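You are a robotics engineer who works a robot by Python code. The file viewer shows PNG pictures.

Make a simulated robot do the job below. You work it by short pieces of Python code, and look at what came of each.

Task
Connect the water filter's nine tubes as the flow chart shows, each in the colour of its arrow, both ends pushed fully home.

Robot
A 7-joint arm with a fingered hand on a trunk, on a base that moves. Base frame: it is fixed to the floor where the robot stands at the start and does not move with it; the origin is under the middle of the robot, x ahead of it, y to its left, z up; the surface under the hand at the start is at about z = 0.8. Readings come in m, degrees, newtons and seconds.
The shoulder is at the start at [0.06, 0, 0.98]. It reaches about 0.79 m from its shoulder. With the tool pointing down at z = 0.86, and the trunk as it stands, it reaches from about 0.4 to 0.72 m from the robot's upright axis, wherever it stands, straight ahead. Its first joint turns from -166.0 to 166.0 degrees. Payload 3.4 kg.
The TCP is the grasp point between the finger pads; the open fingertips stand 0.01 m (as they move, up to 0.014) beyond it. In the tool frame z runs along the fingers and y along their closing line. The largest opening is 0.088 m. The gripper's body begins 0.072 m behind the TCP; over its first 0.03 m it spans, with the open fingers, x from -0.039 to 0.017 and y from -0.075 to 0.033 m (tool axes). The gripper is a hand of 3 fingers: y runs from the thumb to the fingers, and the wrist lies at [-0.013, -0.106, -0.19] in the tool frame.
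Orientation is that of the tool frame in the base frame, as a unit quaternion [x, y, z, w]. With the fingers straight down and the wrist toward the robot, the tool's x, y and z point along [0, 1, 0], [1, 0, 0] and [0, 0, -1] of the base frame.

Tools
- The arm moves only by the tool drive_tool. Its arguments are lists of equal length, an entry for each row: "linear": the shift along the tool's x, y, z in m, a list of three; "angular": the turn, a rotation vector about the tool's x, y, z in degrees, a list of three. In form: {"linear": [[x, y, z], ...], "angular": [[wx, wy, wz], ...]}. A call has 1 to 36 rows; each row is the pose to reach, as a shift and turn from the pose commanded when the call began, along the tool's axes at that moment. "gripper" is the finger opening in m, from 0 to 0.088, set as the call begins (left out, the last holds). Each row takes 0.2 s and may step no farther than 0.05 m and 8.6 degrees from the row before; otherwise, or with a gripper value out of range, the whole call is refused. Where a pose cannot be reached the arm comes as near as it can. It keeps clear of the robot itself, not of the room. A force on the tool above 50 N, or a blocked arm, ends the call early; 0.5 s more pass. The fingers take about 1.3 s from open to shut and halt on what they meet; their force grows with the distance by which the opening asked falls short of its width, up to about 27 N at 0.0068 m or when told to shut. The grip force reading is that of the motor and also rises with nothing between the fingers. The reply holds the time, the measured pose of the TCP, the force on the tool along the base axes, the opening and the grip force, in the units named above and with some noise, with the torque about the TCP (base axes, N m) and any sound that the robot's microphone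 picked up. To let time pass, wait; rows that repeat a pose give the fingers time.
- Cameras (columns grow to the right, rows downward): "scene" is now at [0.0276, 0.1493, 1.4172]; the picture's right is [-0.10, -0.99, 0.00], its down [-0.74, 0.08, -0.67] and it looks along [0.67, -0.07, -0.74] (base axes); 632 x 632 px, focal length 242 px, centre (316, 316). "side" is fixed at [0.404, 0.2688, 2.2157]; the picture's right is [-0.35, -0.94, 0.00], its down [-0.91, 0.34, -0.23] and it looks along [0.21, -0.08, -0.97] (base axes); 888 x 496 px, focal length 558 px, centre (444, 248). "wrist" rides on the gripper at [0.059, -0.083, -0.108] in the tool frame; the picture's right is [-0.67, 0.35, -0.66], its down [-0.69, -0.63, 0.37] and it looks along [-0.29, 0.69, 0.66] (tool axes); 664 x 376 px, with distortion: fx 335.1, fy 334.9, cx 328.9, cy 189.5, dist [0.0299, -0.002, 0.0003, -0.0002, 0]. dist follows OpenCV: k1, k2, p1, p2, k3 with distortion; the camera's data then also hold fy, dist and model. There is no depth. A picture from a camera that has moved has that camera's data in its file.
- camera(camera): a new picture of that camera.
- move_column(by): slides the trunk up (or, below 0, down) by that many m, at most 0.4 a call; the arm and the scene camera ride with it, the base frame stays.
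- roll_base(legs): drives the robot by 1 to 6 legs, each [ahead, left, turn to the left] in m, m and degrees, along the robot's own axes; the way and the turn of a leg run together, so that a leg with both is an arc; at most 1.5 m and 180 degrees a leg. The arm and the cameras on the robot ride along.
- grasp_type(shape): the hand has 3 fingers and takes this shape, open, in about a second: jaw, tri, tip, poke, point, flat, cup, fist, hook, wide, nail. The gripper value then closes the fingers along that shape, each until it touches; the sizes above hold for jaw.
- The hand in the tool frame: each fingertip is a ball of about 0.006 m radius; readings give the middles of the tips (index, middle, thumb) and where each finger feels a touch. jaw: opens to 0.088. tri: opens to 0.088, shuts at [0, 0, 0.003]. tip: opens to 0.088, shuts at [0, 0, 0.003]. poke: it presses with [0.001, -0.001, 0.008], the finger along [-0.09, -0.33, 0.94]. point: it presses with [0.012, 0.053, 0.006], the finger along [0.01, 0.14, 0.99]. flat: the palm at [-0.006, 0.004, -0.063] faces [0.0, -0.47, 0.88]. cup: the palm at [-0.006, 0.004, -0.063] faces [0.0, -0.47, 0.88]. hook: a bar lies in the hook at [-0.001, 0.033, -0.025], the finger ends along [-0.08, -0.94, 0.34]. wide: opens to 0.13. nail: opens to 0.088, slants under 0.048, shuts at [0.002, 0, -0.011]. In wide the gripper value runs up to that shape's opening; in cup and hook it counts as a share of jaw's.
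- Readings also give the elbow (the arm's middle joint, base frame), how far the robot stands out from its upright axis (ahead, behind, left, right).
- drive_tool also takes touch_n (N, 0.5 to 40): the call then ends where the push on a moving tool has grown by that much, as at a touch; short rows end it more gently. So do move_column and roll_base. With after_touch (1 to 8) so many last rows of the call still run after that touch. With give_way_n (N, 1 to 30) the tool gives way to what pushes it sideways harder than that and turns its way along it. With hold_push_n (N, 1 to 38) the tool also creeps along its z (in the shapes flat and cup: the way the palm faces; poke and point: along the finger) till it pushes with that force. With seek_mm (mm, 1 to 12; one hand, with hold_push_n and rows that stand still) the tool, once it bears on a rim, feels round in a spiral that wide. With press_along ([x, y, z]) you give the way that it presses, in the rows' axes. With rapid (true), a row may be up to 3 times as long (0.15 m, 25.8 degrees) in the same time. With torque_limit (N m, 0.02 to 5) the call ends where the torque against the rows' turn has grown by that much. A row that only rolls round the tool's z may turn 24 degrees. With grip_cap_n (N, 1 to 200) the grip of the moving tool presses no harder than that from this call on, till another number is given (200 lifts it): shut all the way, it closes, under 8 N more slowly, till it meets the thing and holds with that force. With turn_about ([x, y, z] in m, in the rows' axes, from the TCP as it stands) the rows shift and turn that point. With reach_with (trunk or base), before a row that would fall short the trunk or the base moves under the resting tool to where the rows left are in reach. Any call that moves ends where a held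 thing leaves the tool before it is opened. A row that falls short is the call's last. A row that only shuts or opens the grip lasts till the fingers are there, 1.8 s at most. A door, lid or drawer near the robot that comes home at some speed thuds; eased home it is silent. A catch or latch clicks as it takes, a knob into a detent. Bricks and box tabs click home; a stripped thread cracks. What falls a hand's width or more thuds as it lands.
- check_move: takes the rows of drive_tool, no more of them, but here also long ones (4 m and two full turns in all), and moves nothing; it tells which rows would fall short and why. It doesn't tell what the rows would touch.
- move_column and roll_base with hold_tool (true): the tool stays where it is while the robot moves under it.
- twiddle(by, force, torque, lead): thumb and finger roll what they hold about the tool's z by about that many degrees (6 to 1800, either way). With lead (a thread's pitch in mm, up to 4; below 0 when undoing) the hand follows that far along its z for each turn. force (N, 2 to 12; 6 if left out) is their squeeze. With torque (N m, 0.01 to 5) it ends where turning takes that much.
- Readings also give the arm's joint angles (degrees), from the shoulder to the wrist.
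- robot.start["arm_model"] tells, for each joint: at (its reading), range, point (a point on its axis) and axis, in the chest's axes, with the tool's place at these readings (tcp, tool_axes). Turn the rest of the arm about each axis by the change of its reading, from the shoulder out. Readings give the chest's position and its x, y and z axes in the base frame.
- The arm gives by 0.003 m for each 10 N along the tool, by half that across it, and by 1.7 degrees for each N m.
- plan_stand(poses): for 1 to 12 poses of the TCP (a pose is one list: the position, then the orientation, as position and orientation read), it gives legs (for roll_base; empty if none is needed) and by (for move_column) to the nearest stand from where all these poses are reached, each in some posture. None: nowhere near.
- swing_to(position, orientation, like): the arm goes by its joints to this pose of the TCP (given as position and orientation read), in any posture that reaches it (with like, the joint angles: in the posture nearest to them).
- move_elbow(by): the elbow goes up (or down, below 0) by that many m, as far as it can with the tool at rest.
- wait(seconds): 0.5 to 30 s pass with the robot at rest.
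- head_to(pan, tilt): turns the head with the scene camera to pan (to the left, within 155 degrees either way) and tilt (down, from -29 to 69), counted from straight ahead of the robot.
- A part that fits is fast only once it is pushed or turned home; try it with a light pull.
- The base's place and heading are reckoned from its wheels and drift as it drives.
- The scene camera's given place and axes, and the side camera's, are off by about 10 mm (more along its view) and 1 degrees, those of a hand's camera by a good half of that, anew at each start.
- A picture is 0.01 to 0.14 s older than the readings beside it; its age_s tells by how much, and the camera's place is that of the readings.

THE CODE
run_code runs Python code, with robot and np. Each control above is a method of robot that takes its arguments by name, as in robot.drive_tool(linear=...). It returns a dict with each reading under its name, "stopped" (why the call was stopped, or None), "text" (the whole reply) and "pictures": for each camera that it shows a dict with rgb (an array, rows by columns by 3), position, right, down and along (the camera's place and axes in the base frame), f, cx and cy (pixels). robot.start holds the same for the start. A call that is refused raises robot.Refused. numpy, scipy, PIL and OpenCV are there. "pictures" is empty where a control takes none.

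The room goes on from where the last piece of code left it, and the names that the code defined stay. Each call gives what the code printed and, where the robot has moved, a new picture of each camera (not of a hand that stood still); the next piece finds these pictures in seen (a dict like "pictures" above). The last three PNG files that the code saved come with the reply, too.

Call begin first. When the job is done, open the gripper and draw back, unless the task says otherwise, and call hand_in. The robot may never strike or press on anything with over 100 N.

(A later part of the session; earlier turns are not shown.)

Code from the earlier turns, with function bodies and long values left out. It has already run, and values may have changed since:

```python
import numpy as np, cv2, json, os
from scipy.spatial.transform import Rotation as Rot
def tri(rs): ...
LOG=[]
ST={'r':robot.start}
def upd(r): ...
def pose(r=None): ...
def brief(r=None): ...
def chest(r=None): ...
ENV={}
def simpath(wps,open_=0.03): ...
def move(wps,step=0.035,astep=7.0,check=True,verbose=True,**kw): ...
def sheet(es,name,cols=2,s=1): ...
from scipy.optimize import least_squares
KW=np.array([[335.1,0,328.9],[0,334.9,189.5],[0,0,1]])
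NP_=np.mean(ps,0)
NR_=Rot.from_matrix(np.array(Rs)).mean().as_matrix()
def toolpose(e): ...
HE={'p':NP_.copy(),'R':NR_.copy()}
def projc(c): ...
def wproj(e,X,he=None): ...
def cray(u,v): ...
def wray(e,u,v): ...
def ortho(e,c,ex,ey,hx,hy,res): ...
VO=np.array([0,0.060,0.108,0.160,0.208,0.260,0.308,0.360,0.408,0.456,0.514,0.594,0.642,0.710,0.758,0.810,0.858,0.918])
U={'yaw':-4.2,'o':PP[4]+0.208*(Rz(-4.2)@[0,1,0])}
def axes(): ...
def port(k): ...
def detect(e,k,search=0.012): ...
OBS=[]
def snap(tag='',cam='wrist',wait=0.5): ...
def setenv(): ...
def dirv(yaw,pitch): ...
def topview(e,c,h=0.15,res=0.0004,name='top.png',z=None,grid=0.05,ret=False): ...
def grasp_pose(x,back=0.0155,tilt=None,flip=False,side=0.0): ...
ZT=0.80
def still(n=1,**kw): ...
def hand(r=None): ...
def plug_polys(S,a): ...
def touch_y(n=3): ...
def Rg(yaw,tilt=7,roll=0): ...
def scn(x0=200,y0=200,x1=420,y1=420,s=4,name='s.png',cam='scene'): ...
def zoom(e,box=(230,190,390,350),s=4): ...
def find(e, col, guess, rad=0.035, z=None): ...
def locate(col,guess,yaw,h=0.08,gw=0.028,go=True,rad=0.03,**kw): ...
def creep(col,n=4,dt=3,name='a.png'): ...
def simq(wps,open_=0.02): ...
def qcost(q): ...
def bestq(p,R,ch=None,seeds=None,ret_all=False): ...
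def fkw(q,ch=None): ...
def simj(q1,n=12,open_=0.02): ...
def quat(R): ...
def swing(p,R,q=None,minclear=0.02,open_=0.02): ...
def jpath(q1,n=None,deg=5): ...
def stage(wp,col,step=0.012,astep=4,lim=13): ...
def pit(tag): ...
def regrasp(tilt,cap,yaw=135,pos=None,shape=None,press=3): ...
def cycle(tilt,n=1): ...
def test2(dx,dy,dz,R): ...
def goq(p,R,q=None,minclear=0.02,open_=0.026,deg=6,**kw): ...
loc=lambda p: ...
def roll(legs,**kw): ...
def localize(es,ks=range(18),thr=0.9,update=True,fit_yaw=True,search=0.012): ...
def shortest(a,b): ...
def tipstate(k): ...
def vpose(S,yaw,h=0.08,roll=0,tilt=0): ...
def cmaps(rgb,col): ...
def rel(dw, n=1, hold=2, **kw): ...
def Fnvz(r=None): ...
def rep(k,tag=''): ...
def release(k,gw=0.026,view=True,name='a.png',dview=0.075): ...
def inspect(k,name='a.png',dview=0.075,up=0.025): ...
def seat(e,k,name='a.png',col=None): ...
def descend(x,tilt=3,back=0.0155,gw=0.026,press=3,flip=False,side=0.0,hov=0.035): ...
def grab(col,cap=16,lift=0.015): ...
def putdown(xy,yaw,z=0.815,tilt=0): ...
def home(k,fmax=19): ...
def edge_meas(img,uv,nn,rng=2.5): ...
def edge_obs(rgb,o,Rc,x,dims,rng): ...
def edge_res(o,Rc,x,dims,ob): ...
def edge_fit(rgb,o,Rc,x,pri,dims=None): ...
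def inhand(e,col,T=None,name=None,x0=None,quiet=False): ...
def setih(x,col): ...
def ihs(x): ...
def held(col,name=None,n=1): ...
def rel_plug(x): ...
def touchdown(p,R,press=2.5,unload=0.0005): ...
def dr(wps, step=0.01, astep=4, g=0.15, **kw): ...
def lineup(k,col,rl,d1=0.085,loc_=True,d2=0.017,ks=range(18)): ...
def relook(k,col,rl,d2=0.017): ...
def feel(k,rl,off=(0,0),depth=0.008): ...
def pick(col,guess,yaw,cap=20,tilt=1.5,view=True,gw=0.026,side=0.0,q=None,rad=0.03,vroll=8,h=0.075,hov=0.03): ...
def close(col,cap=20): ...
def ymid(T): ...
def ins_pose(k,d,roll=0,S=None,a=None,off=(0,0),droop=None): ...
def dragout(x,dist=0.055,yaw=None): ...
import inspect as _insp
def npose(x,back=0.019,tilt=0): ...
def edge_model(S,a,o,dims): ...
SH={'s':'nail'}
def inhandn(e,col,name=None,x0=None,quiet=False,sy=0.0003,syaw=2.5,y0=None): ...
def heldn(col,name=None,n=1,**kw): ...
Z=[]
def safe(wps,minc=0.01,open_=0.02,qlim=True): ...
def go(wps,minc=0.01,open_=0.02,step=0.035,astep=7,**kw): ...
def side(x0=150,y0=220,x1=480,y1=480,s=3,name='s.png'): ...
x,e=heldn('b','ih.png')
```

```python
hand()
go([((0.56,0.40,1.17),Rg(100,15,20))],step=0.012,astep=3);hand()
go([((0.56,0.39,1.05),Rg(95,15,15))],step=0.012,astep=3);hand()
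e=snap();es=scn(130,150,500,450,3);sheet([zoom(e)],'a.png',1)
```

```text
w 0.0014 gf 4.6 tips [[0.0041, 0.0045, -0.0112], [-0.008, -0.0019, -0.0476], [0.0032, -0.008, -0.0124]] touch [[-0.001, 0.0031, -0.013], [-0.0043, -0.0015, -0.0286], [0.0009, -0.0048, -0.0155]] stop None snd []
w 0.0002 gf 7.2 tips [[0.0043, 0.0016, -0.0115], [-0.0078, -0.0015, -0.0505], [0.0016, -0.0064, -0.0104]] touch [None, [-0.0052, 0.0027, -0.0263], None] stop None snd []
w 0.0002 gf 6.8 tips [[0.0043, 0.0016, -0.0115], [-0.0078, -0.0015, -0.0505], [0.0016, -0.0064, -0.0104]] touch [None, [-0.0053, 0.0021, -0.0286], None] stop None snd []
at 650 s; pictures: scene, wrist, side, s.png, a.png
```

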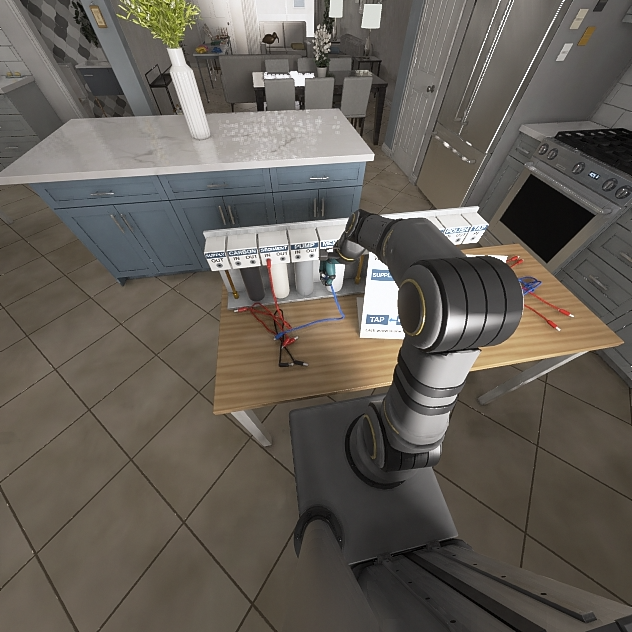

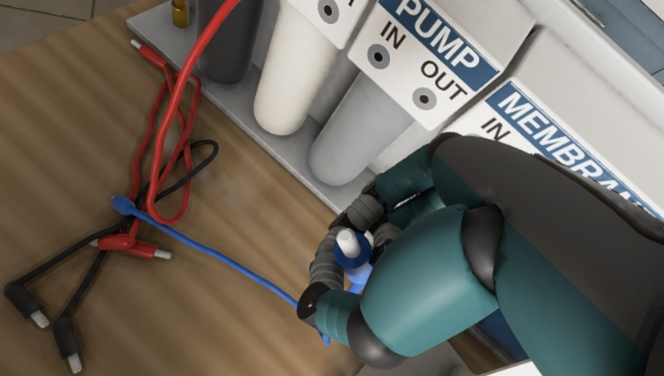

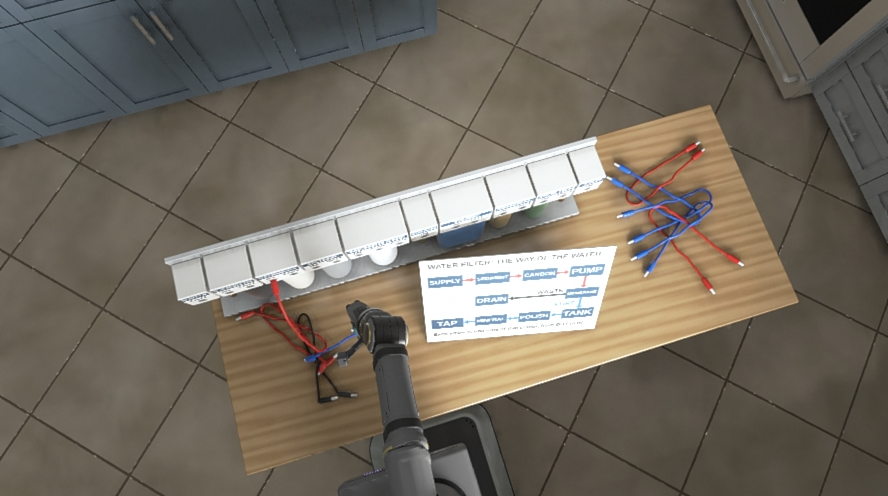

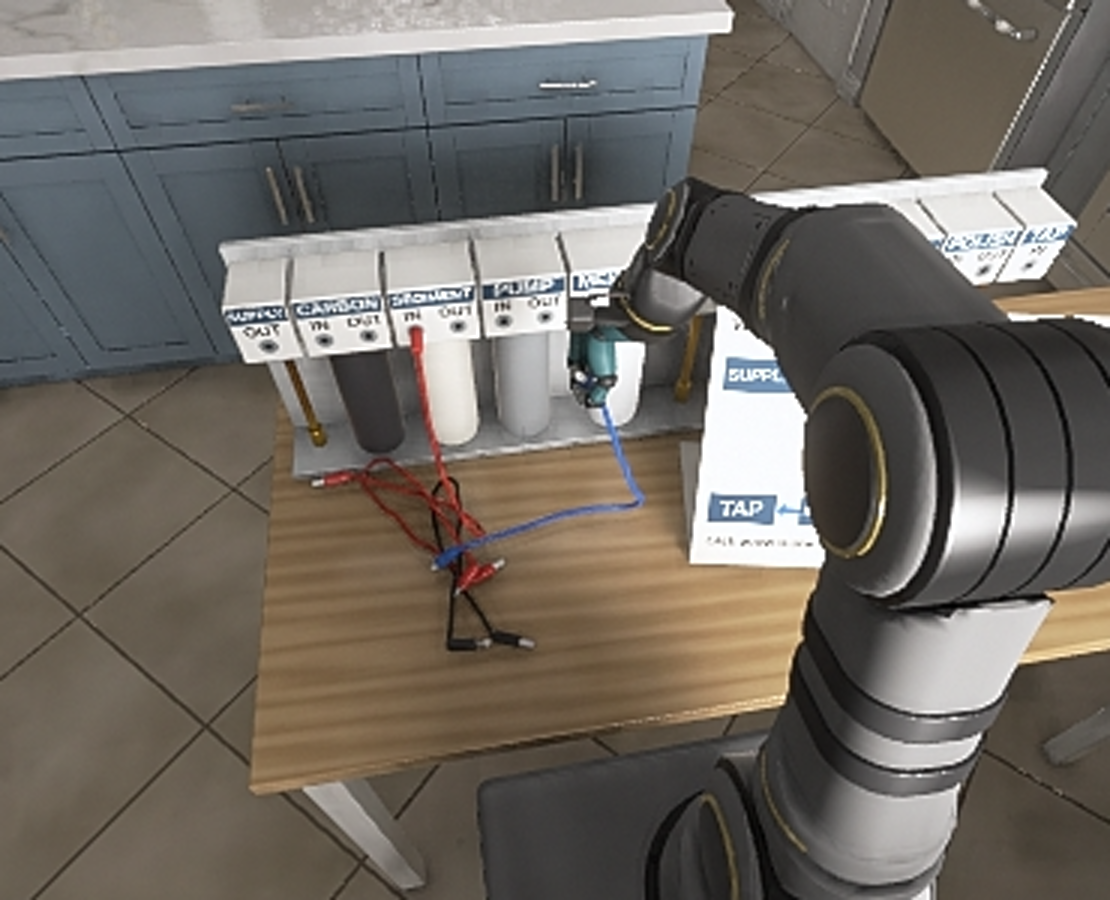

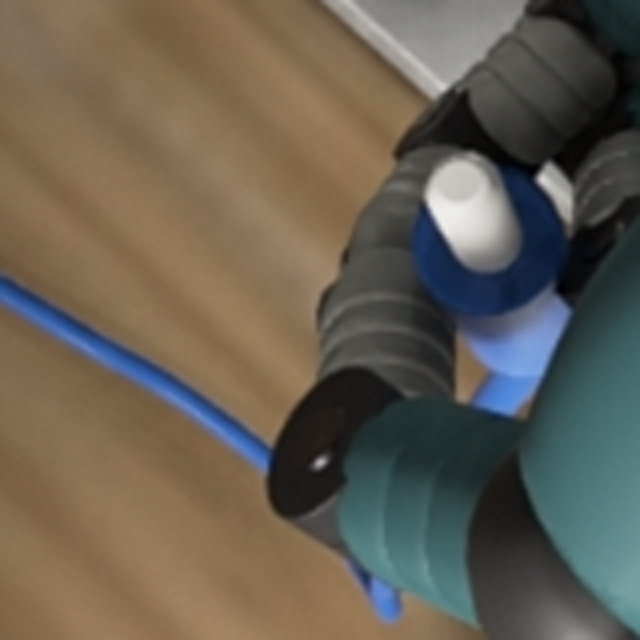

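```python
w=[((0.47,0.30,1.06),Rg(75,0,25))]
print(simpath(w));go(w,step=0.015,astep=4);hand()
side()
es=scn(130,150,500,450,3,'a.png')
```

```text
({'table': 0.2381, 'unit': 0.1184, 'chart': 0.114}, 0.0, array([  7.,  -6.,  -4., 119.,  -1.,  55.,   2.]), 27.9)
w 0.0002 gf 6.6 tips [[0.0043, 0.0016, -0.0115], [-0.0078, -0.0015, -0.0505], [0.0016, -0.0064, -0.0104]] touch [None, [-0.0044, 0.002, -0.0284], None] stop None snd []
at 654 s; pictures: scene, wrist, side, s.png, a.png
```

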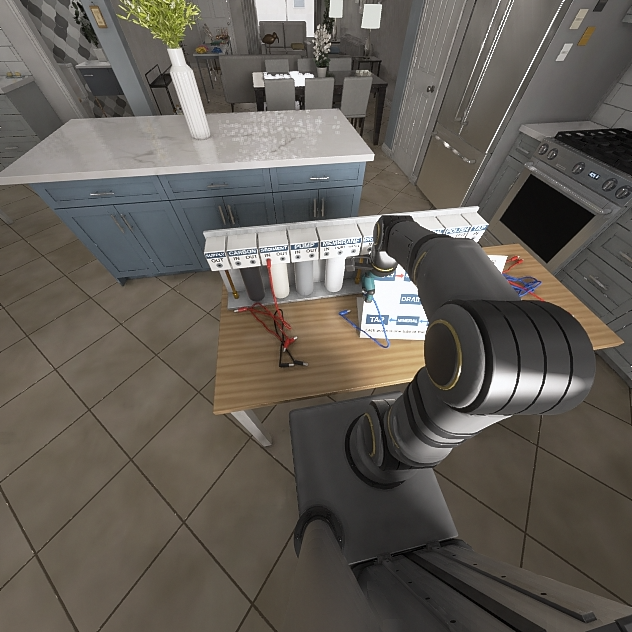

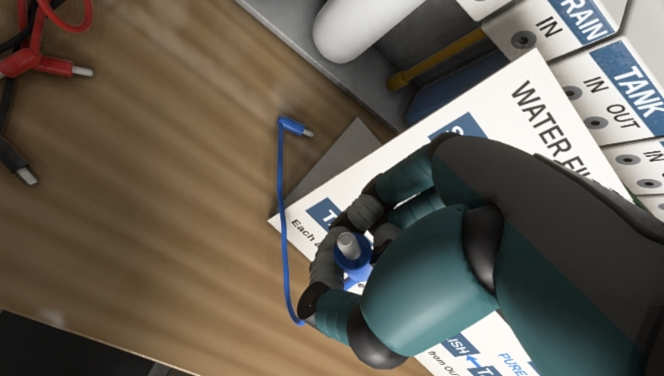

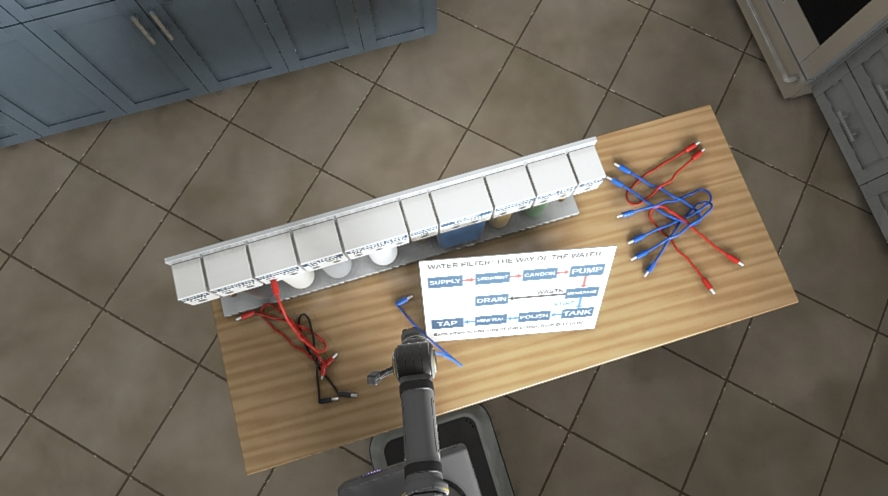

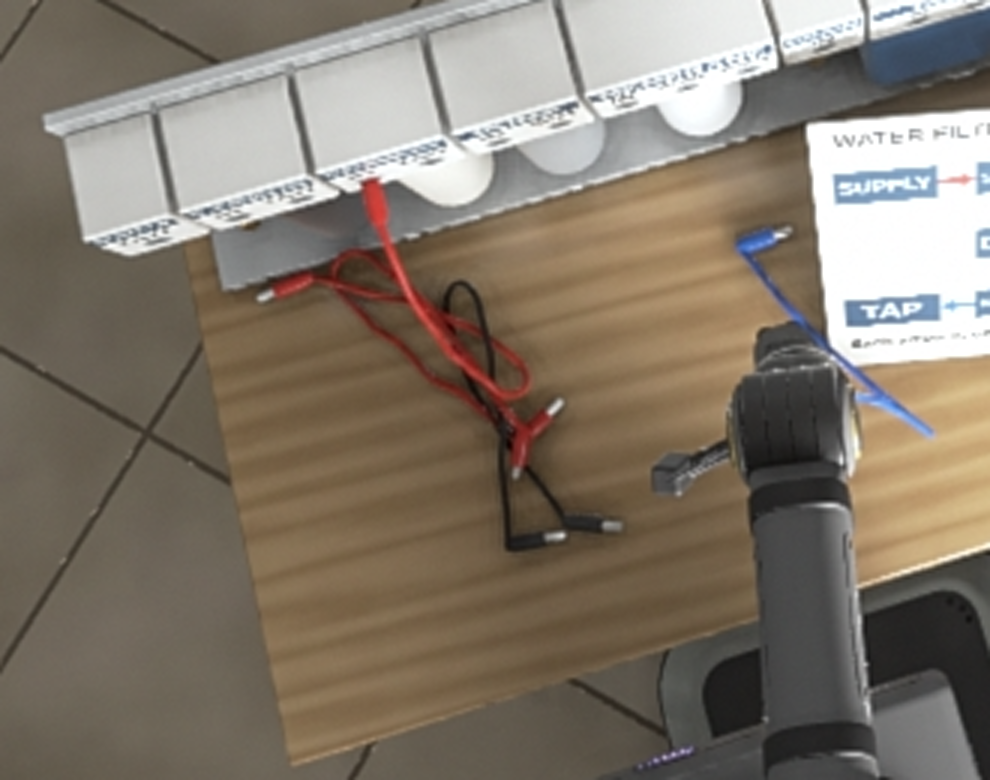

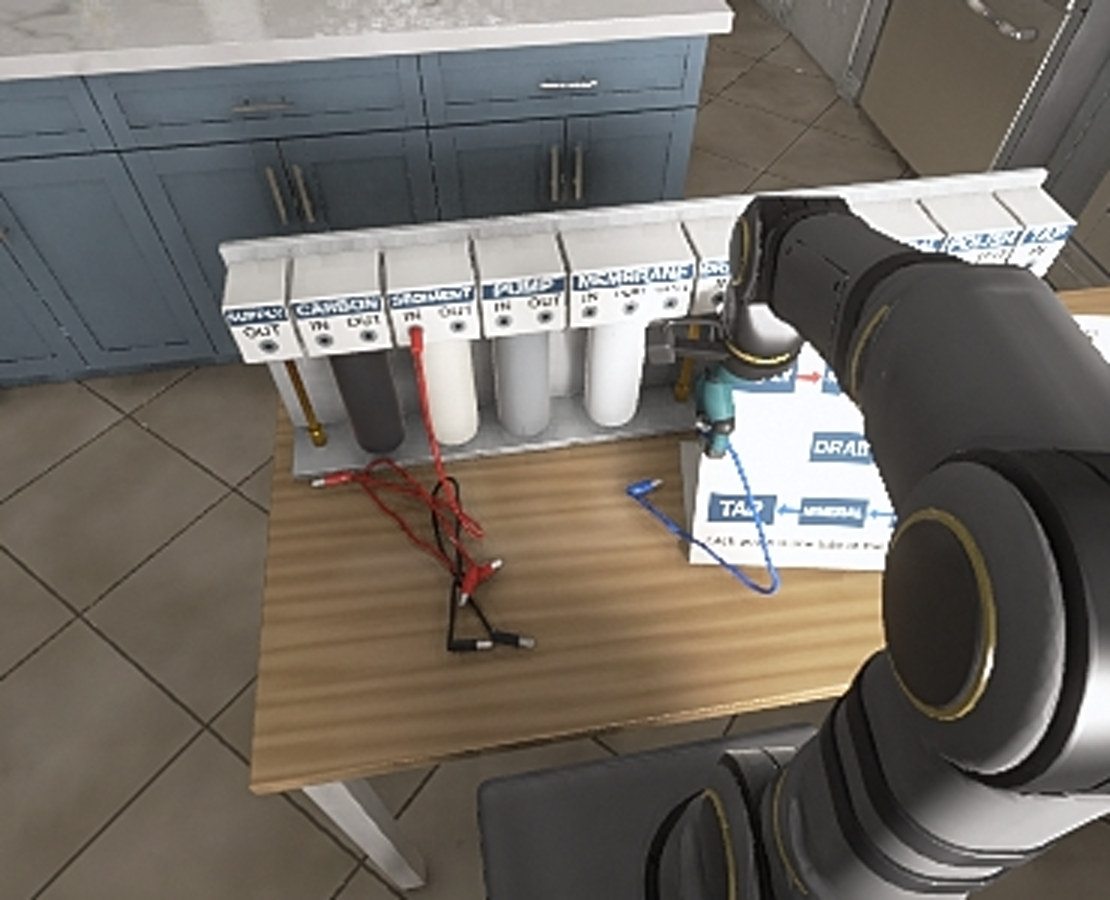

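```python
w=[((0.53,0.36,0.98),Rg(70,0,15)),((0.58,0.405,0.88),Rg(65,0,8)),((0.59,0.41,0.83),Rg(60,0,5))]
print(simpath(w));go(w,step=0.012,astep=4);hand()
side(250,220,520,440,4)
```

```text
({'table': 0.0232, 'unit': 0.0856, 'chart': 0.0924}, 0.0, array([-39.,  42., -26., 114., -52.,   8., 100.]), 23.4)
UNSAFE ({'table': 0.0236, 'unit': 0.0856, 'chart': 0.0924}, 0.0, array([-39.,  42., -26., 114., -52.,   8., 100.]), 23.4)
Traceback (most recent call last):
  File "code103", line 2, in <module>
    print(simpath(w));go(w,step=0.012,astep=4);hand()
                      ~~^^^^^^^^^^^^^^^^^^^^^^
  File "code100", line 8, in go
    safe(wps,minc,open_);r=move(wps,step=step,astep=astep,verbose=False,**kw);assert not r['stopped'],r['stopped'];return r
    ~~~~^^^^^^^^^^^^^^^^
  File "code100", line 5, in safe
    assert ok
           ^^
AssertionError
at 654 s; pictures: none, as the robot has not moved
```

```python
w=[((0.53,0.36,0.98),Rg(72,0,22)),((0.58,0.405,0.88),Rg(70,0,20)),((0.59,0.41,0.825),Rg(70,0,18))]
print(simpath(w));go(w,step=0.012,astep=4);hand()
side(250,220,520,440,4)
```

```text
({'table': 0.0137, 'unit': 0.0757, 'chart': 0.0895}, 0.0, array([-14.,  41.,  -5., 106., -19.,  17.,  45.]), 27.0)
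w 0.0002 gf 7.3 tips [[0.0043, 0.0016, -0.0115], [-0.0078, -0.0015, -0.0505], [0.0016, -0.0064, -0.0104]] touch [None, [-0.0052, 0.0029, -0.0265], None] stop None snd []
at 660 s; pictures: scene, wrist, side, s.png
```

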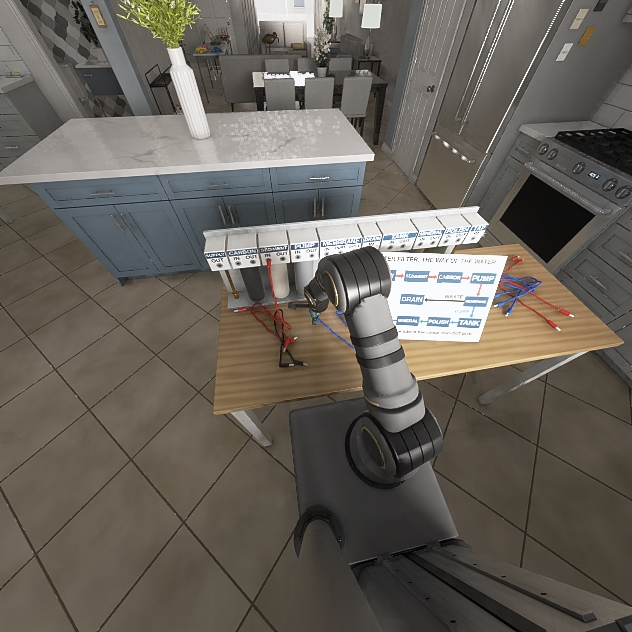

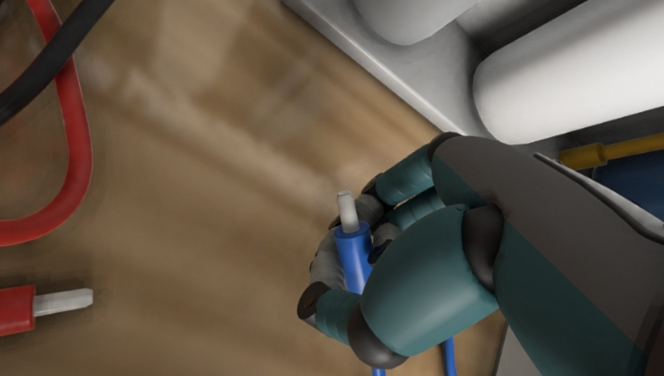

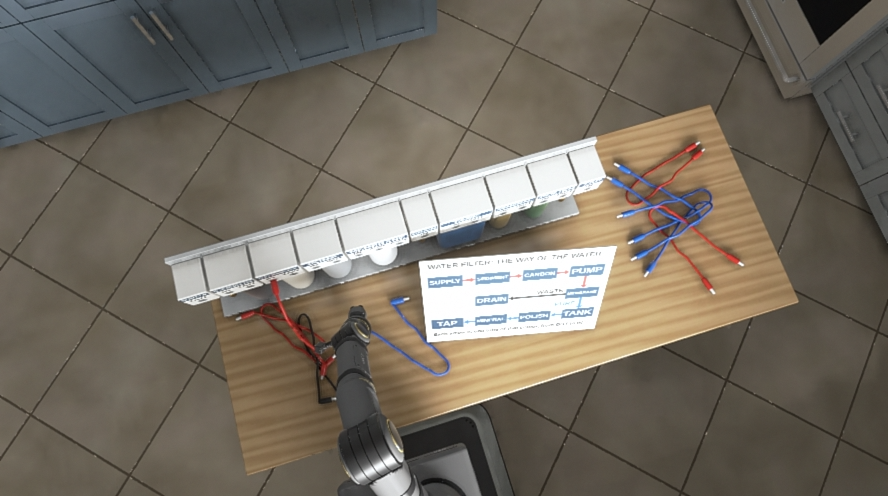

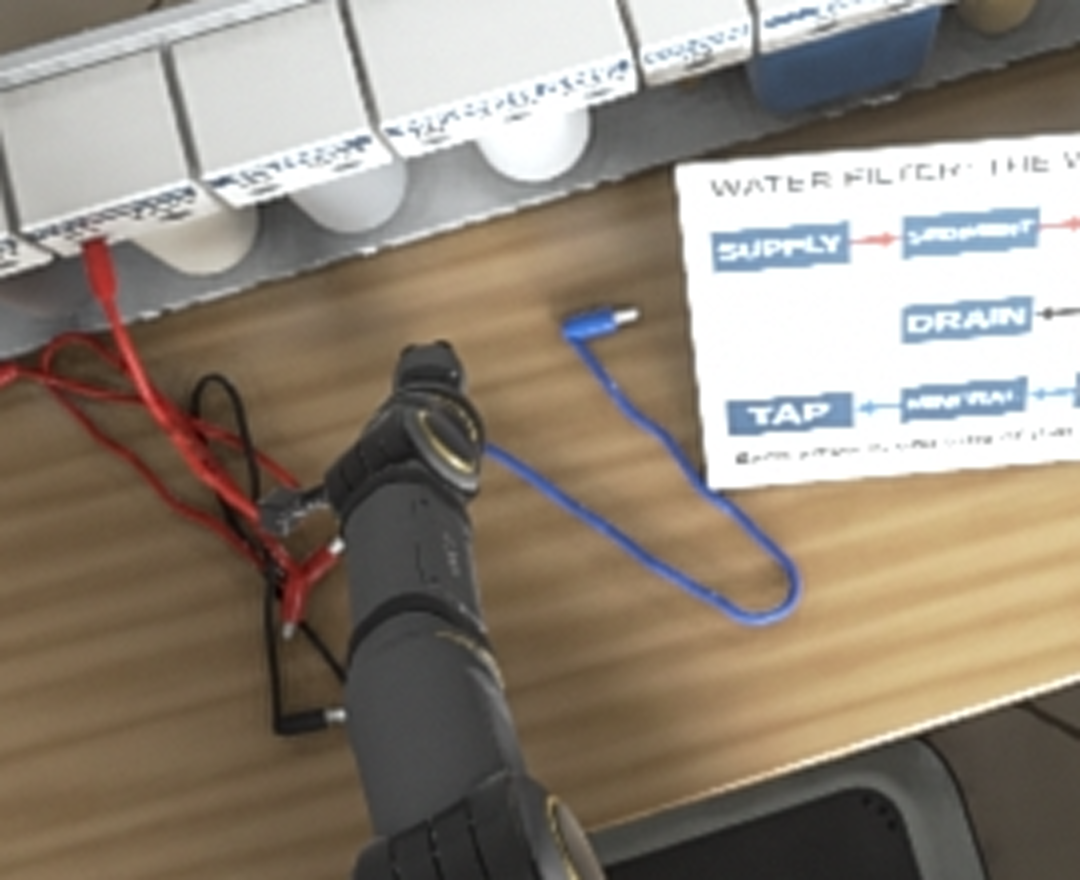

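```python
p,R=pose()
r=move(((p[0],p[1],ZT-0.002),Rg(60,0,8)),step=0.003,touch_n=2,check=False)
still(4,gripper=0.03)
go(((p[0]-0.01,p[1],0.87),Rg(65,0,20)),minc=-0.02)
upd(robot.grasp_type(shape='jaw'));SH['s']='jaw';still(3,gripper=0.026);hand()
e=snap();topview(e,(0.60,0.41),0.1,0.0003);side(250,220,520,440,4)
```

```text
t 662.5 p [0.5898 0.4101 0.7993] x [ 0.504  0.864 -0.002] z [-0.119  0.067 -0.991] F [-0.5, -0.4, -0.1] w 0.0002 gf 6.7 q [-39.7, 49.2, -28.3, 110.3, -13.1, 5.1, 64.2] stop None
w 0.0262 gf 0.1 tips [[0.0054, 0.019, 0.0023], [-0.0094, 0.019, 0.0032], [0.0004, -0.0202, 0.003]] touch None stop None snd []
at 669 s; pictures: scene, wrist, side, top.png, s.png
```

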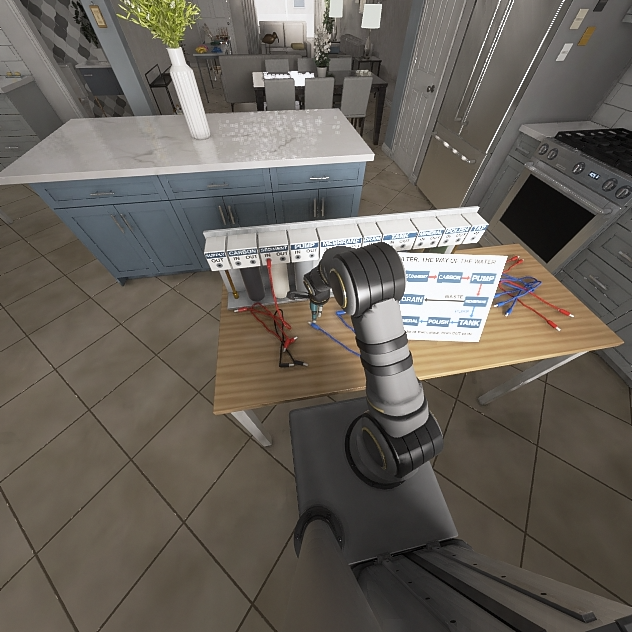

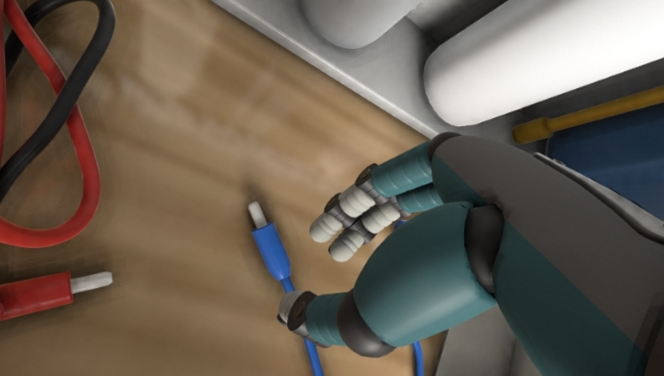

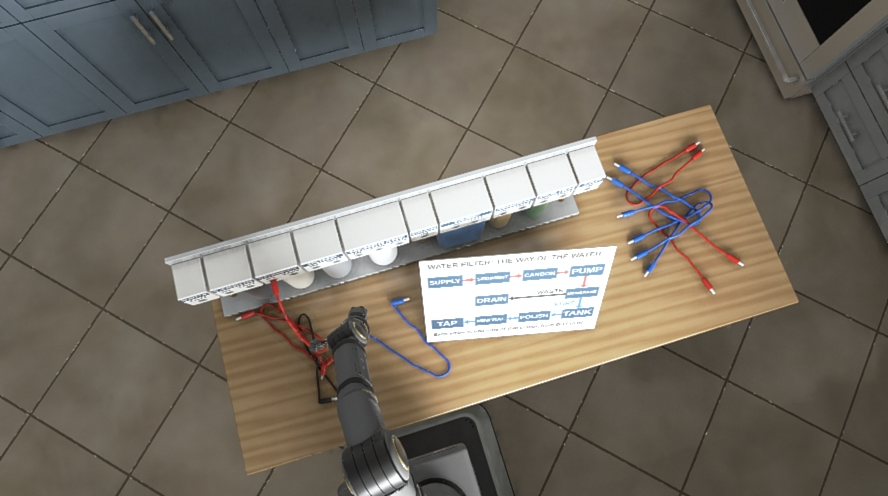

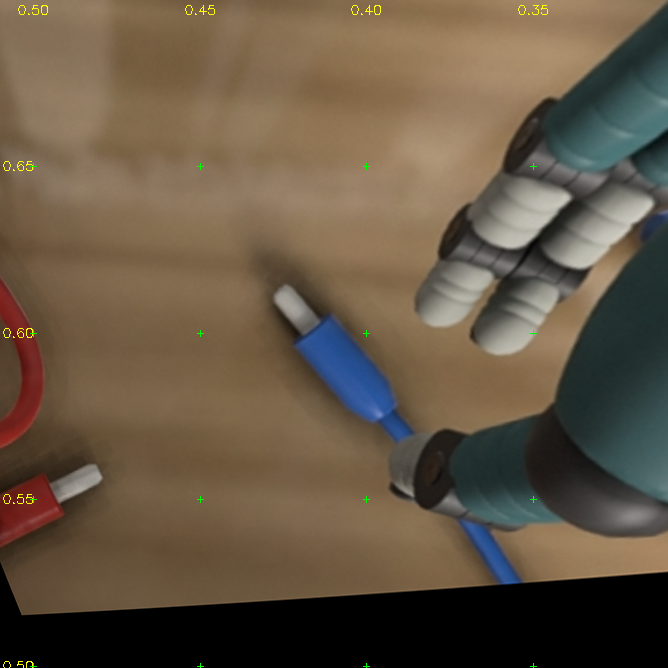

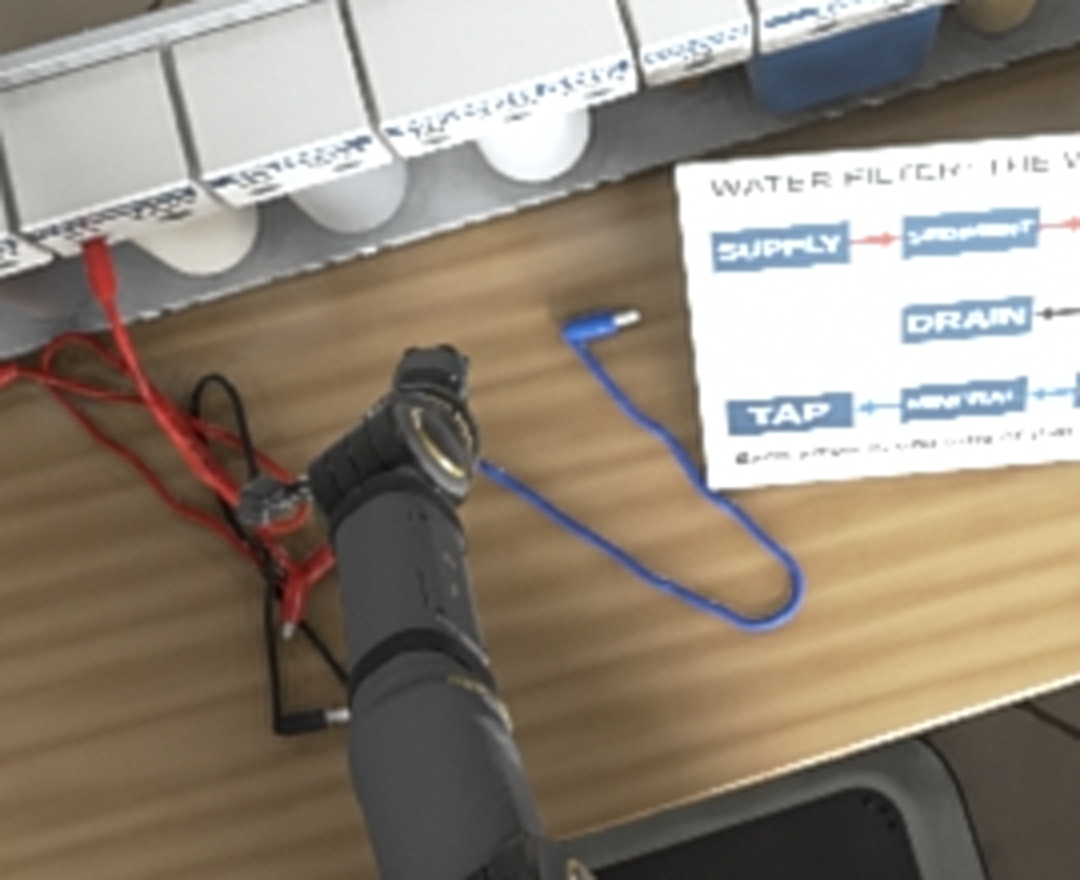

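```python
SV=[]
for w in [((0.56,0.36,1.00),Rg(80,0,28)),((0.56,0.27,1.08),Rg(60,10,25)),((0.56,0.15,1.13),Rg(60,10,22))]:
    print(simpath([w]));go(w,minc=0.02);SV.append(snap('sv'))
localize(SV[:2],ks=range(4,10),thr=0.85)
for e in SV:
    for k in range(6,18):
        d=detect(e,k,0.015)
        if d and d[0]>0.75: N,V,Z=axes();dd=d[2]-port(k);print(k,round(d[0],2),'dV %.1f dZ %.1f'%(dd@V*1000,dd@Z*1000),end=' | ')
    print()
sheet([e['pic']['rgb'] for e in SV],'a.png',2)
```

```text
({'table': 0.0789, 'unit': 0.0826, 'chart': 0.0921}, 0.0, array([  3.,  18.,   4., 101.,  -3.,  51.,   9.]), 39.7)
({'table': 0.1988, 'unit': 0.0901, 'chart': 0.0522}, 0.0, array([13., 11., -3., 97.,  7., 59., 13.]), 45.5)
({'table': 0.2759, 'unit': 0.1091, 'chart': 0.0576}, 0.0, array([25., 20., -8., 76., 13., 70., -3.]), 45.3)
ports seen [8, 9, 8, 9]
shift mm/deg [-2.19  0.02  0.11 -0.12] sd [0.53 0.19 0.22 0.43] rms px 1.83
8 0.97 dV -0.5 dZ -0.2 | 9 0.94 dV -0.3 dZ -0.2 | 
8 0.96 dV 0.8 dZ 3.4 | 9 0.94 dV 1.4 dZ 3.4 | 10 0.8 dV 2.3 dZ 2.5 | 11 0.79 dV 7.5 dZ 3.0 | 12 0.8 dV 8.7 dZ 3.4 | 13 0.86 dV 12.2 dZ 3.9 | 14 0.89 dV 13.6 dZ 3.9 | 
8 0.93 dV -2.0 dZ 3.2 | 9 0.94 dV -1.4 dZ 3.7 | 10 0.82 dV -1.0 dZ 2.9 | 11 0.79 dV 3.8 dZ 3.2 | 12 0.79 dV 4.7 dZ 3.6 | 13 0.85 dV 7.8 dZ 3.9 |
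at 674 s; pictures: scene, wrist, side, a.png
```

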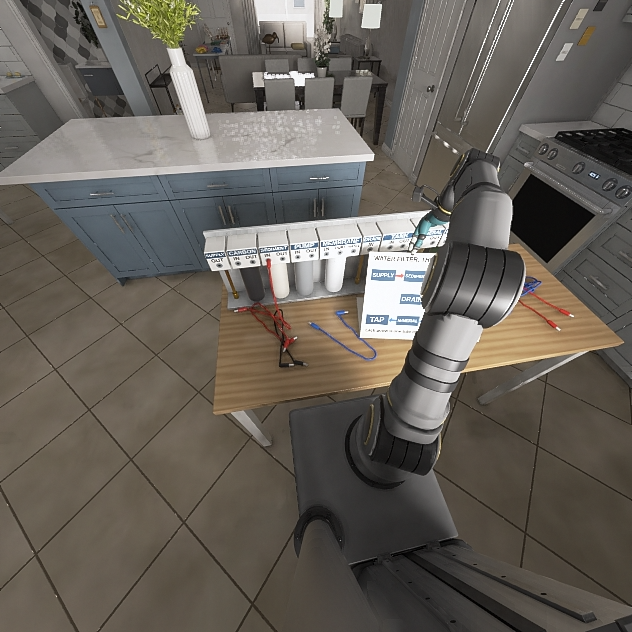

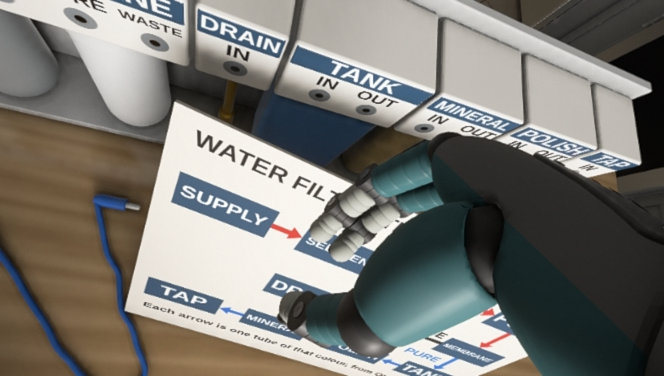

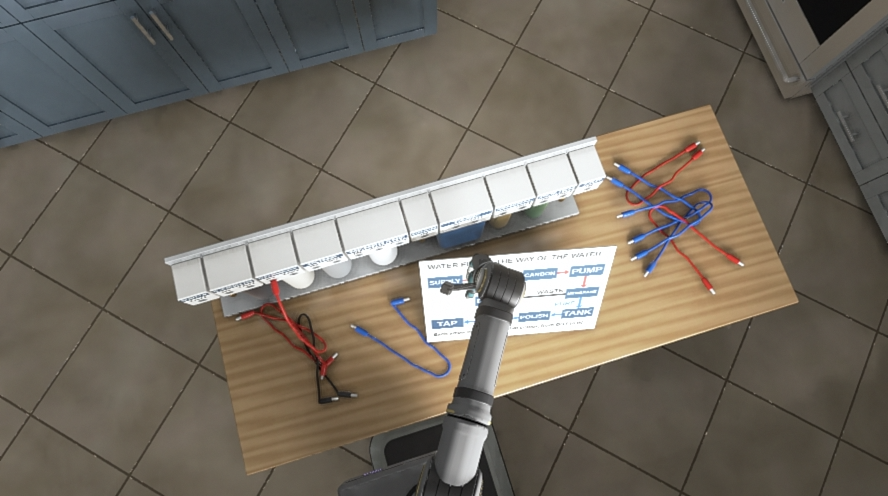

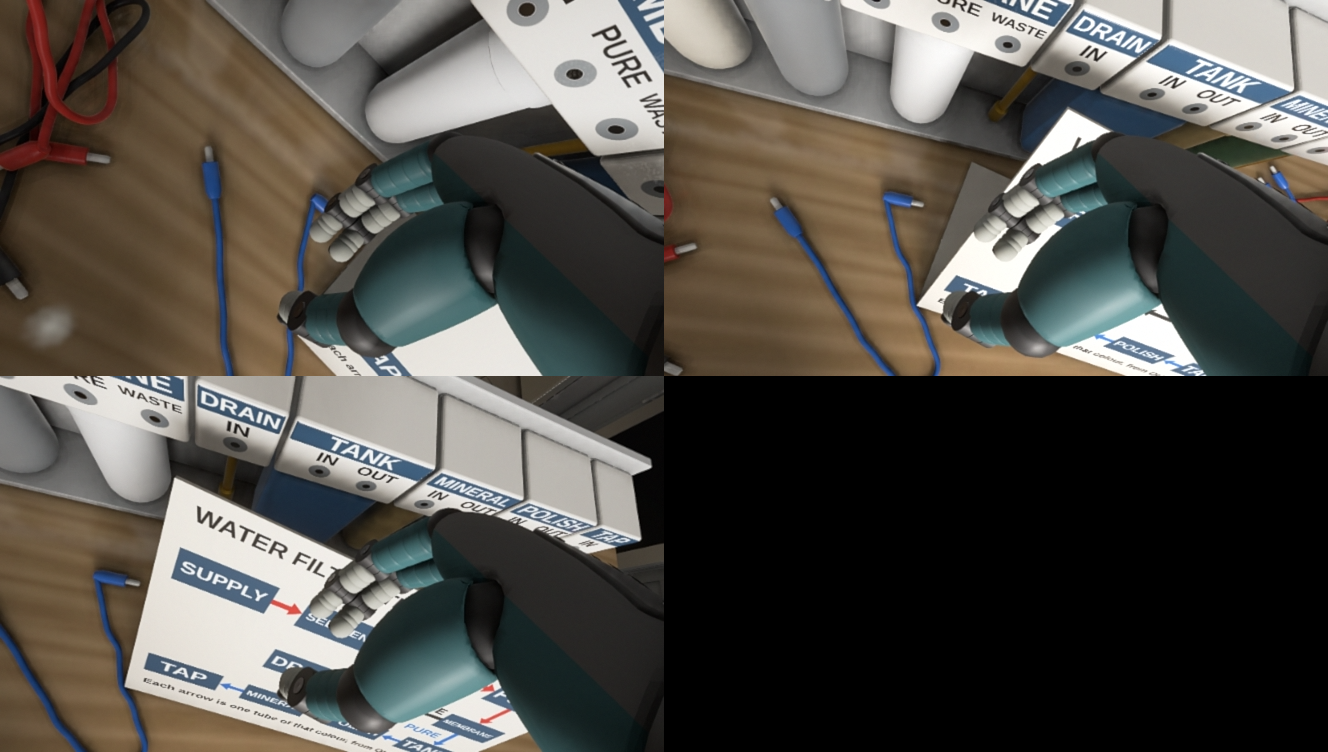

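```python
N,V,Z=axes()
for k in (7,8,9,10,11,12,13):
    ob=[(e,detect(e,k,0.015)) for e in SV];ob=[(e,d[1]) for e,d in ob if d and d[0]>0.75]
    if len(ob)>1:
        s=least_squares(lambda X:np.concatenate([wproj(e,X)-uv for e,uv in ob]),port(k));d=s.x-port(k)
        print(k,len(ob),np.round([d@N*1000,d@V*1000,d@Z*1000],1),s.fun.round(1))
for e in SV:
    p,R=pose(e['r']);p2,R2=e['tp'];print((p2-p)*2000,np.degrees(Rot.from_matrix(R.T@R2).as_rotvec())*2)
print(len(LOG),[ (i,e['tag']) for i,e in enumerate(LOG[:30])])
```

```text
8 3 [ 1.9 -0.5 -0.6] [ 0.3 -2.3  1.1  2.1 -0.1  0.7]
9 3 [ 2.  -0.5 -0.6] [ 0.5 -2.2  0.8  1.8 -0.1  0.9]
10 2 [ 4.  -0.9 -2.9] [-0.   0.3  0.  -0.3]
11 2 [ 4.1  2.2 -2.7] [-0.   0.4  0.  -0.4]
12 2 [ 4.2  2.  -2.4] [-0.   0.4  0.  -0.4]
13 2 [ 4.3  3.5 -2.1] [-0.   0.4  0.  -0.4]
[-1.0088 -0.2423 -1.038 ] [-0.0408  0.059  -0.0022]
[-0.3128 -0.6641 -0.1159] [-0.0458 -0.097  -0.0917]
[-2.6671  0.0838 -1.3301] [-0.0082  0.033   0.0084]
167 [(0, 'behind'), (1, 'behind2'), (2, 'cal'), (3, 'cal'), (4, 'cal'), (5, 'cal'), (6, 'cal'), (7, 'cal'), (8, 'cal'), (9, 'cal'), (10, 'cal'), (11, 'cal'), (12, 'cal'), (13, 'heapL'), (14, 'heapL'), (15, 'tri'), (16, 'tip'), (17, 'nail'), (18, 'jaw'), (19, 'B'), (20, 'B2'), (21, 'B3'), (22, 'atgrasp'), (23, 'held'), (24, 'held'), (25, 'loc'), (26, 'creep'), (27, 'creep'), (28, 'creep'), (29, 'creep')]
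at 674 s; pictures: none, as the robot has not moved
```

```python
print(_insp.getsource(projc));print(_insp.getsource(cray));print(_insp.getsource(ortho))
print(len(OBS),OBS[:3],len(views) if 'views' in globals() else None)
for i,e in enumerate(LOG):
    if e['cam']=='wrist' and e['tag'] in('cal','insp','sv','behind','behind2'):
        print(i,e['tag'],np.round(e['r']['chest']['position'] if isinstance(e['r'].get('chest'),dict) else chest(e['r'])[0],3),e['tp'][0].round(3))
print(ST['r'].keys())
```

```text
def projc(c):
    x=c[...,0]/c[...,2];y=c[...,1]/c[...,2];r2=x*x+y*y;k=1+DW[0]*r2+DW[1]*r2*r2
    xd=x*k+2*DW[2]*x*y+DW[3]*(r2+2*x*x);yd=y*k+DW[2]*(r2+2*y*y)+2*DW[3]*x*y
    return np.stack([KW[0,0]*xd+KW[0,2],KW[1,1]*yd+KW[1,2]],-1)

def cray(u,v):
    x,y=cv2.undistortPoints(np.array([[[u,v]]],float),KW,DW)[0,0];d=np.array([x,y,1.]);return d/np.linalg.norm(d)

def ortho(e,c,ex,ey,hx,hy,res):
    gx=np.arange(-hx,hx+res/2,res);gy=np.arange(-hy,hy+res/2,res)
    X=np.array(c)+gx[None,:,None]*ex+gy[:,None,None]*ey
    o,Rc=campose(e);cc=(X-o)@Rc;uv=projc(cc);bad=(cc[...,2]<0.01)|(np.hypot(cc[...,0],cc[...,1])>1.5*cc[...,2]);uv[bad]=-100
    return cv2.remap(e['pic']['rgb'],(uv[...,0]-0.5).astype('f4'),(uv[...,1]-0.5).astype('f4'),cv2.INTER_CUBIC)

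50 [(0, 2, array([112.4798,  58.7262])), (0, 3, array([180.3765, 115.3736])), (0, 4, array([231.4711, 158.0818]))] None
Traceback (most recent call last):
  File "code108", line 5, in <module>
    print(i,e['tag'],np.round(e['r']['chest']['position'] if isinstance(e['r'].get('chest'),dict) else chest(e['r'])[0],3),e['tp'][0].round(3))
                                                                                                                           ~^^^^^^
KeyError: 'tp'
at 674 s; pictures: none, as the robot has not moved
```

```python
for e in LOG:
    if e.get('cam','wrist')=='wrist' and 'tp' not in e: e['tp']=toolpose(e)
CAL=LOG[2:13]
print(sorted(set(i for i,_,_ in OBS)))
# check which list OBS indexes
for i in range(11):
    ob=[(k,uv) for j,k,uv in OBS if j==i]
    if ob: print(i,[k for k,_ in ob],CAL[i]['tp'][0].round(3),chest(CAL[i]['r'])[0].round(3))
OB2=[(CAL[i],0,k,uv) for i,k,uv in OBS]
for e in SV:
    for k in range(6,16):
        d=detect(e,k,0.016)
        if d and d[0]>0.78: OB2.append((e,1,k,d[1]))
def ba2(OB,intr=True,sp=0.0006,sr=0.1,he0=None,verbose=True):
    vs=[];[vs.append(e) for e,_,_,_ in OB if not any(e is v for v in vs)]
    vi=[next(i for i,v in enumerate(vs) if v is e) for e,_,_,_ in OB];G=sorted(set(g for _,g,_,_ in OB));ng=len(G);nv=len(vs)
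    gi=np.array([G.index(g) for _,g,_,_ in OB]);kk=np.array([k for _,_,k,_ in OB]);UV=np.array([o[3] for o in OB]);vi=np.array(vi)
    def unp(x):
        he={'p':NP_+x[:3]*1e-3,'R':NR_@Rot.from_rotvec(np.radians(x[3:6])).as_matrix()}
        return he,x[6:10],U['o'][2]+x[10]*1e-3,VO+x[11:29]*1e-3,x[29:29+3*ng].reshape(ng,3),x[29+3*ng:].reshape(nv,6)
    def f(x):
        he,it,z,vo,gp,dv=unp(x)
        P=np.array([v['tp'][0] for v in vs])+dv[:,:3]*1e-3;R=np.array([v['tp'][1] for v in vs])@Rot.from_rotvec(np.radians(dv[:,3:])).as_matrix()
        o=P+R@he['p'];Rc=R@he['R'];yaw=np.radians(U['yaw']+gp[gi,2])
        X=np.c_[U['o'][0]+gp[gi,0]*1e-3+vo[kk]*np.sin(yaw),U['o'][1]+gp[gi,1]*1e-3-vo[kk]*np.cos(yaw),np.full(len(kk),z)]
        c=np.einsum('ni,nij->nj',X-o[vi],Rc[vi]);uv=projc(c);r2=(c[:,0]**2+c[:,1]**2)/c[:,2]**2
        uv=KW[:2,2]+(uv-KW[:2,2])*(1+it[0]*0.01+it[3]*0.01*r2)[:,None]+it[1:3]
        w=1 if intr else 1e3
        return np.r_[((uv-UV)/0.25).ravel(),(dv[:,:3]/(sp*1e3)).ravel(),(dv[:,3:]/sr).ravel(),x[:3]/6,x[3:6]/0.7,w*it/[1,3,3,1],x[11]/0.001,x[12:29]/20]
    s=least_squares(f,np.zeros(29+3*ng+6*nv),loss='soft_l1');sd=np.sqrt(np.diag(np.linalg.inv(s.jac.T@s.jac)))
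    he,it,z,vo,gp,dv=unp(s.x)
    if verbose:
        print('cost %.1f'%s.cost,'px rms %.2f'%(0.25*np.sqrt(np.mean(s.fun[:2*len(OB)]**2))));print(' he',he['p'].round(4),s.x[3:6].round(2),'sd',sd[:6].round(2),'\n intr',it.round(2),sd[6:10].round(2),'z %.4f sd %.2f'%(z,sd[10]))
        print(' vo',vo.round(4));print(' groups',gp.round(2).tolist());print(' dv rms',np.sqrt((dv**2).mean(0)).round(2),'last',dv[-3:].round(2).tolist())
    return he,it,z,vo,gp,dv
a=ba2(OB2,False);b=ba2(OB2,True)
print(np.degrees(Rot.from_matrix(NR_.T@HE['R']).as_rotvec()),HE['p'])
```

```text
[0, 1, 2, 3, 4, 5, 6, 7, 8, 9, 10]
0 [2, 3, 4, 5, 6, 7] [0.597 0.462 1.081] [0.111 0.371 1.079]
1 [2, 3, 4, 5, 6] [0.589 0.5   1.037] [0.111 0.371 1.079]
2 [2, 3, 4, 5, 6, 7, 8, 9] [0.599 0.522 1.061] [0.111 0.372 1.079]
3 [4, 5, 6, 7, 8] [0.628 0.469 1.019] [0.111 0.372 1.08 ]
4 [3, 4, 5, 6] [0.661 0.499 1.011] [0.112 0.372 1.08 ]
5 [5, 6, 7, 8, 9] [0.64  0.421 1.019] [0.112 0.372 1.08 ]
6 [1, 2, 3, 4, 5, 6, 7, 8, 9] [0.599 0.559 1.04 ] [0.111 0.372 1.078]
7 [1, 2] [0.622 0.58  1.06 ] [0.111 0.372 1.078]
8 [1, 2] [0.62  0.55  1.051] [0.111 0.372 1.078]
9 [0, 1, 3] [0.638 0.481 1.049] [0.111 0.372 1.078]
10 [0] [0.651 0.449 1.031] [0.111 0.372 1.078]
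cost 20.0 px rms 0.13
 he [ 0.0602 -0.0796 -0.1097] [0.87 0.17 0.13] sd [0.55 0.48 0.89 0.11 0.1  0.12] 
 intr [-0.  0.  0.  0.] [0. 0. 0. 0.] z 1.0216 sd 0.80
 vo [0.     0.0577 0.1036 0.1535 0.1994 0.2495 0.2954 0.3454 0.3914 0.4375 0.4948 0.5665 0.6125 0.6763 0.7222 0.7776 0.8236 0.881 ]
 groups [[2.7, -2.56, 0.03], [1.48, -0.57, 0.08]]
 dv rms [0.41 0.36 0.29 0.02 0.02 0.03] last [[0.95, 0.37, 0.29, -0.02, -0.03, -0.04], [-0.79, -0.78, 0.02, -0.0, -0.01, 0.04], [-0.03, 0.16, -0.11, 0.01, -0.01, -0.0]]
cost 18.9 px rms 0.12
 he [ 0.06   -0.0798 -0.1102] [0.84 0.22 0.11] sd [0.64 0.72 1.03 0.2  0.13 0.13] 
 intr [0.09 0.82 0.21 0.29] [0.4  0.93 1.19 0.24] z 1.0215 sd 0.80
 vo [0.     0.0577 0.1035 0.1533 0.1992 0.2492 0.2952 0.3452 0.3912 0.4371 0.4943 0.5661 0.612  0.6758 0.7214 0.7776 0.8236 0.881 ]
 groups [[2.56, -2.75, 0.07], [1.33, -0.86, 0.09]]
 dv rms [0.38 0.36 0.3  0.03 0.02 0.03] last [[0.93, 0.35, 0.17, -0.01, -0.03, -0.05], [-0.7, -0.87, -0.07, -0.0, -0.02, 0.04], [-0.05, 0.2, 0.04, 0.01, 0.02, -0.0]]
[0.923  0.1474 0.1494] [ 0.0599 -0.0795 -0.1093]
at 674 s; pictures: none, as the robot has not moved
```

```python
he,it,z,vo,gp,dv=a
HE['p']=he['p'];HE['R']=he['R'];VO[:]=vo;VO[15]=VO[14]+0.050;VO[16]=VO[15]+0.046;VO[17]=VO[16]+0.0577
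U['o']=np.array([U['o'][0]+gp[1,0]*1e-3,U['o'][1]+gp[1,1]*1e-3,z]);U['yaw']+=gp[1,2];setenv()
import time
t0=time.time();P=[];Q=[]
for i in range(8):
    r=robot.camera(camera='wrist');w=r['pictures']['wrist'];P.append(w['position']);Q.append(r.get('position'))
print(time.time()-t0,r.keys());print(np.array(P).std(0)*1000,np.array(P)[:4]);print(Q[:3]);print(r['text'][:300])
P=[]
for i in range(6): r=still(1);P.append(r['position'])
print(np.array(P).std(0)*1000,r['time'])
# chart corner by triangulation
print(tri([wray(SV[1],1068-664,108),wray(SV[2],175,101)]),tri([wray(SV[1],917-664,305),wray(SV[2],126,310)]))
print(ENV['chart'])
```

```text
7.993118524551392 dict_keys(['stopped', 'text', 'taken', 'pictures'])
[0. 0. 0.] [[0.5478 0.1978 1.2707]
 [0.5478 0.1978 1.2707]
 [0.5478 0.1978 1.2707]
 [0.5478 0.1978 1.2707]]
[None, None, None]
taken
[0.     0.05   0.0373] 676.2
(array([0.653 , 0.2226, 1.0637]), [0.0004, 0.0004]) (array([0.5069, 0.2615, 0.8003]), [0.0002, 0.0002])
(array([0.5178, 0.0505, 0.9275]), array([[ 0.2822,  0.4963,  0.821 ],
       [ 0.9593, -0.1417, -0.2441],
       [-0.0048,  0.8565, -0.5161]]), array([0.2064, 0.1489, 0.003 ]))
at 676 s; pictures: scene, wrist, side
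```

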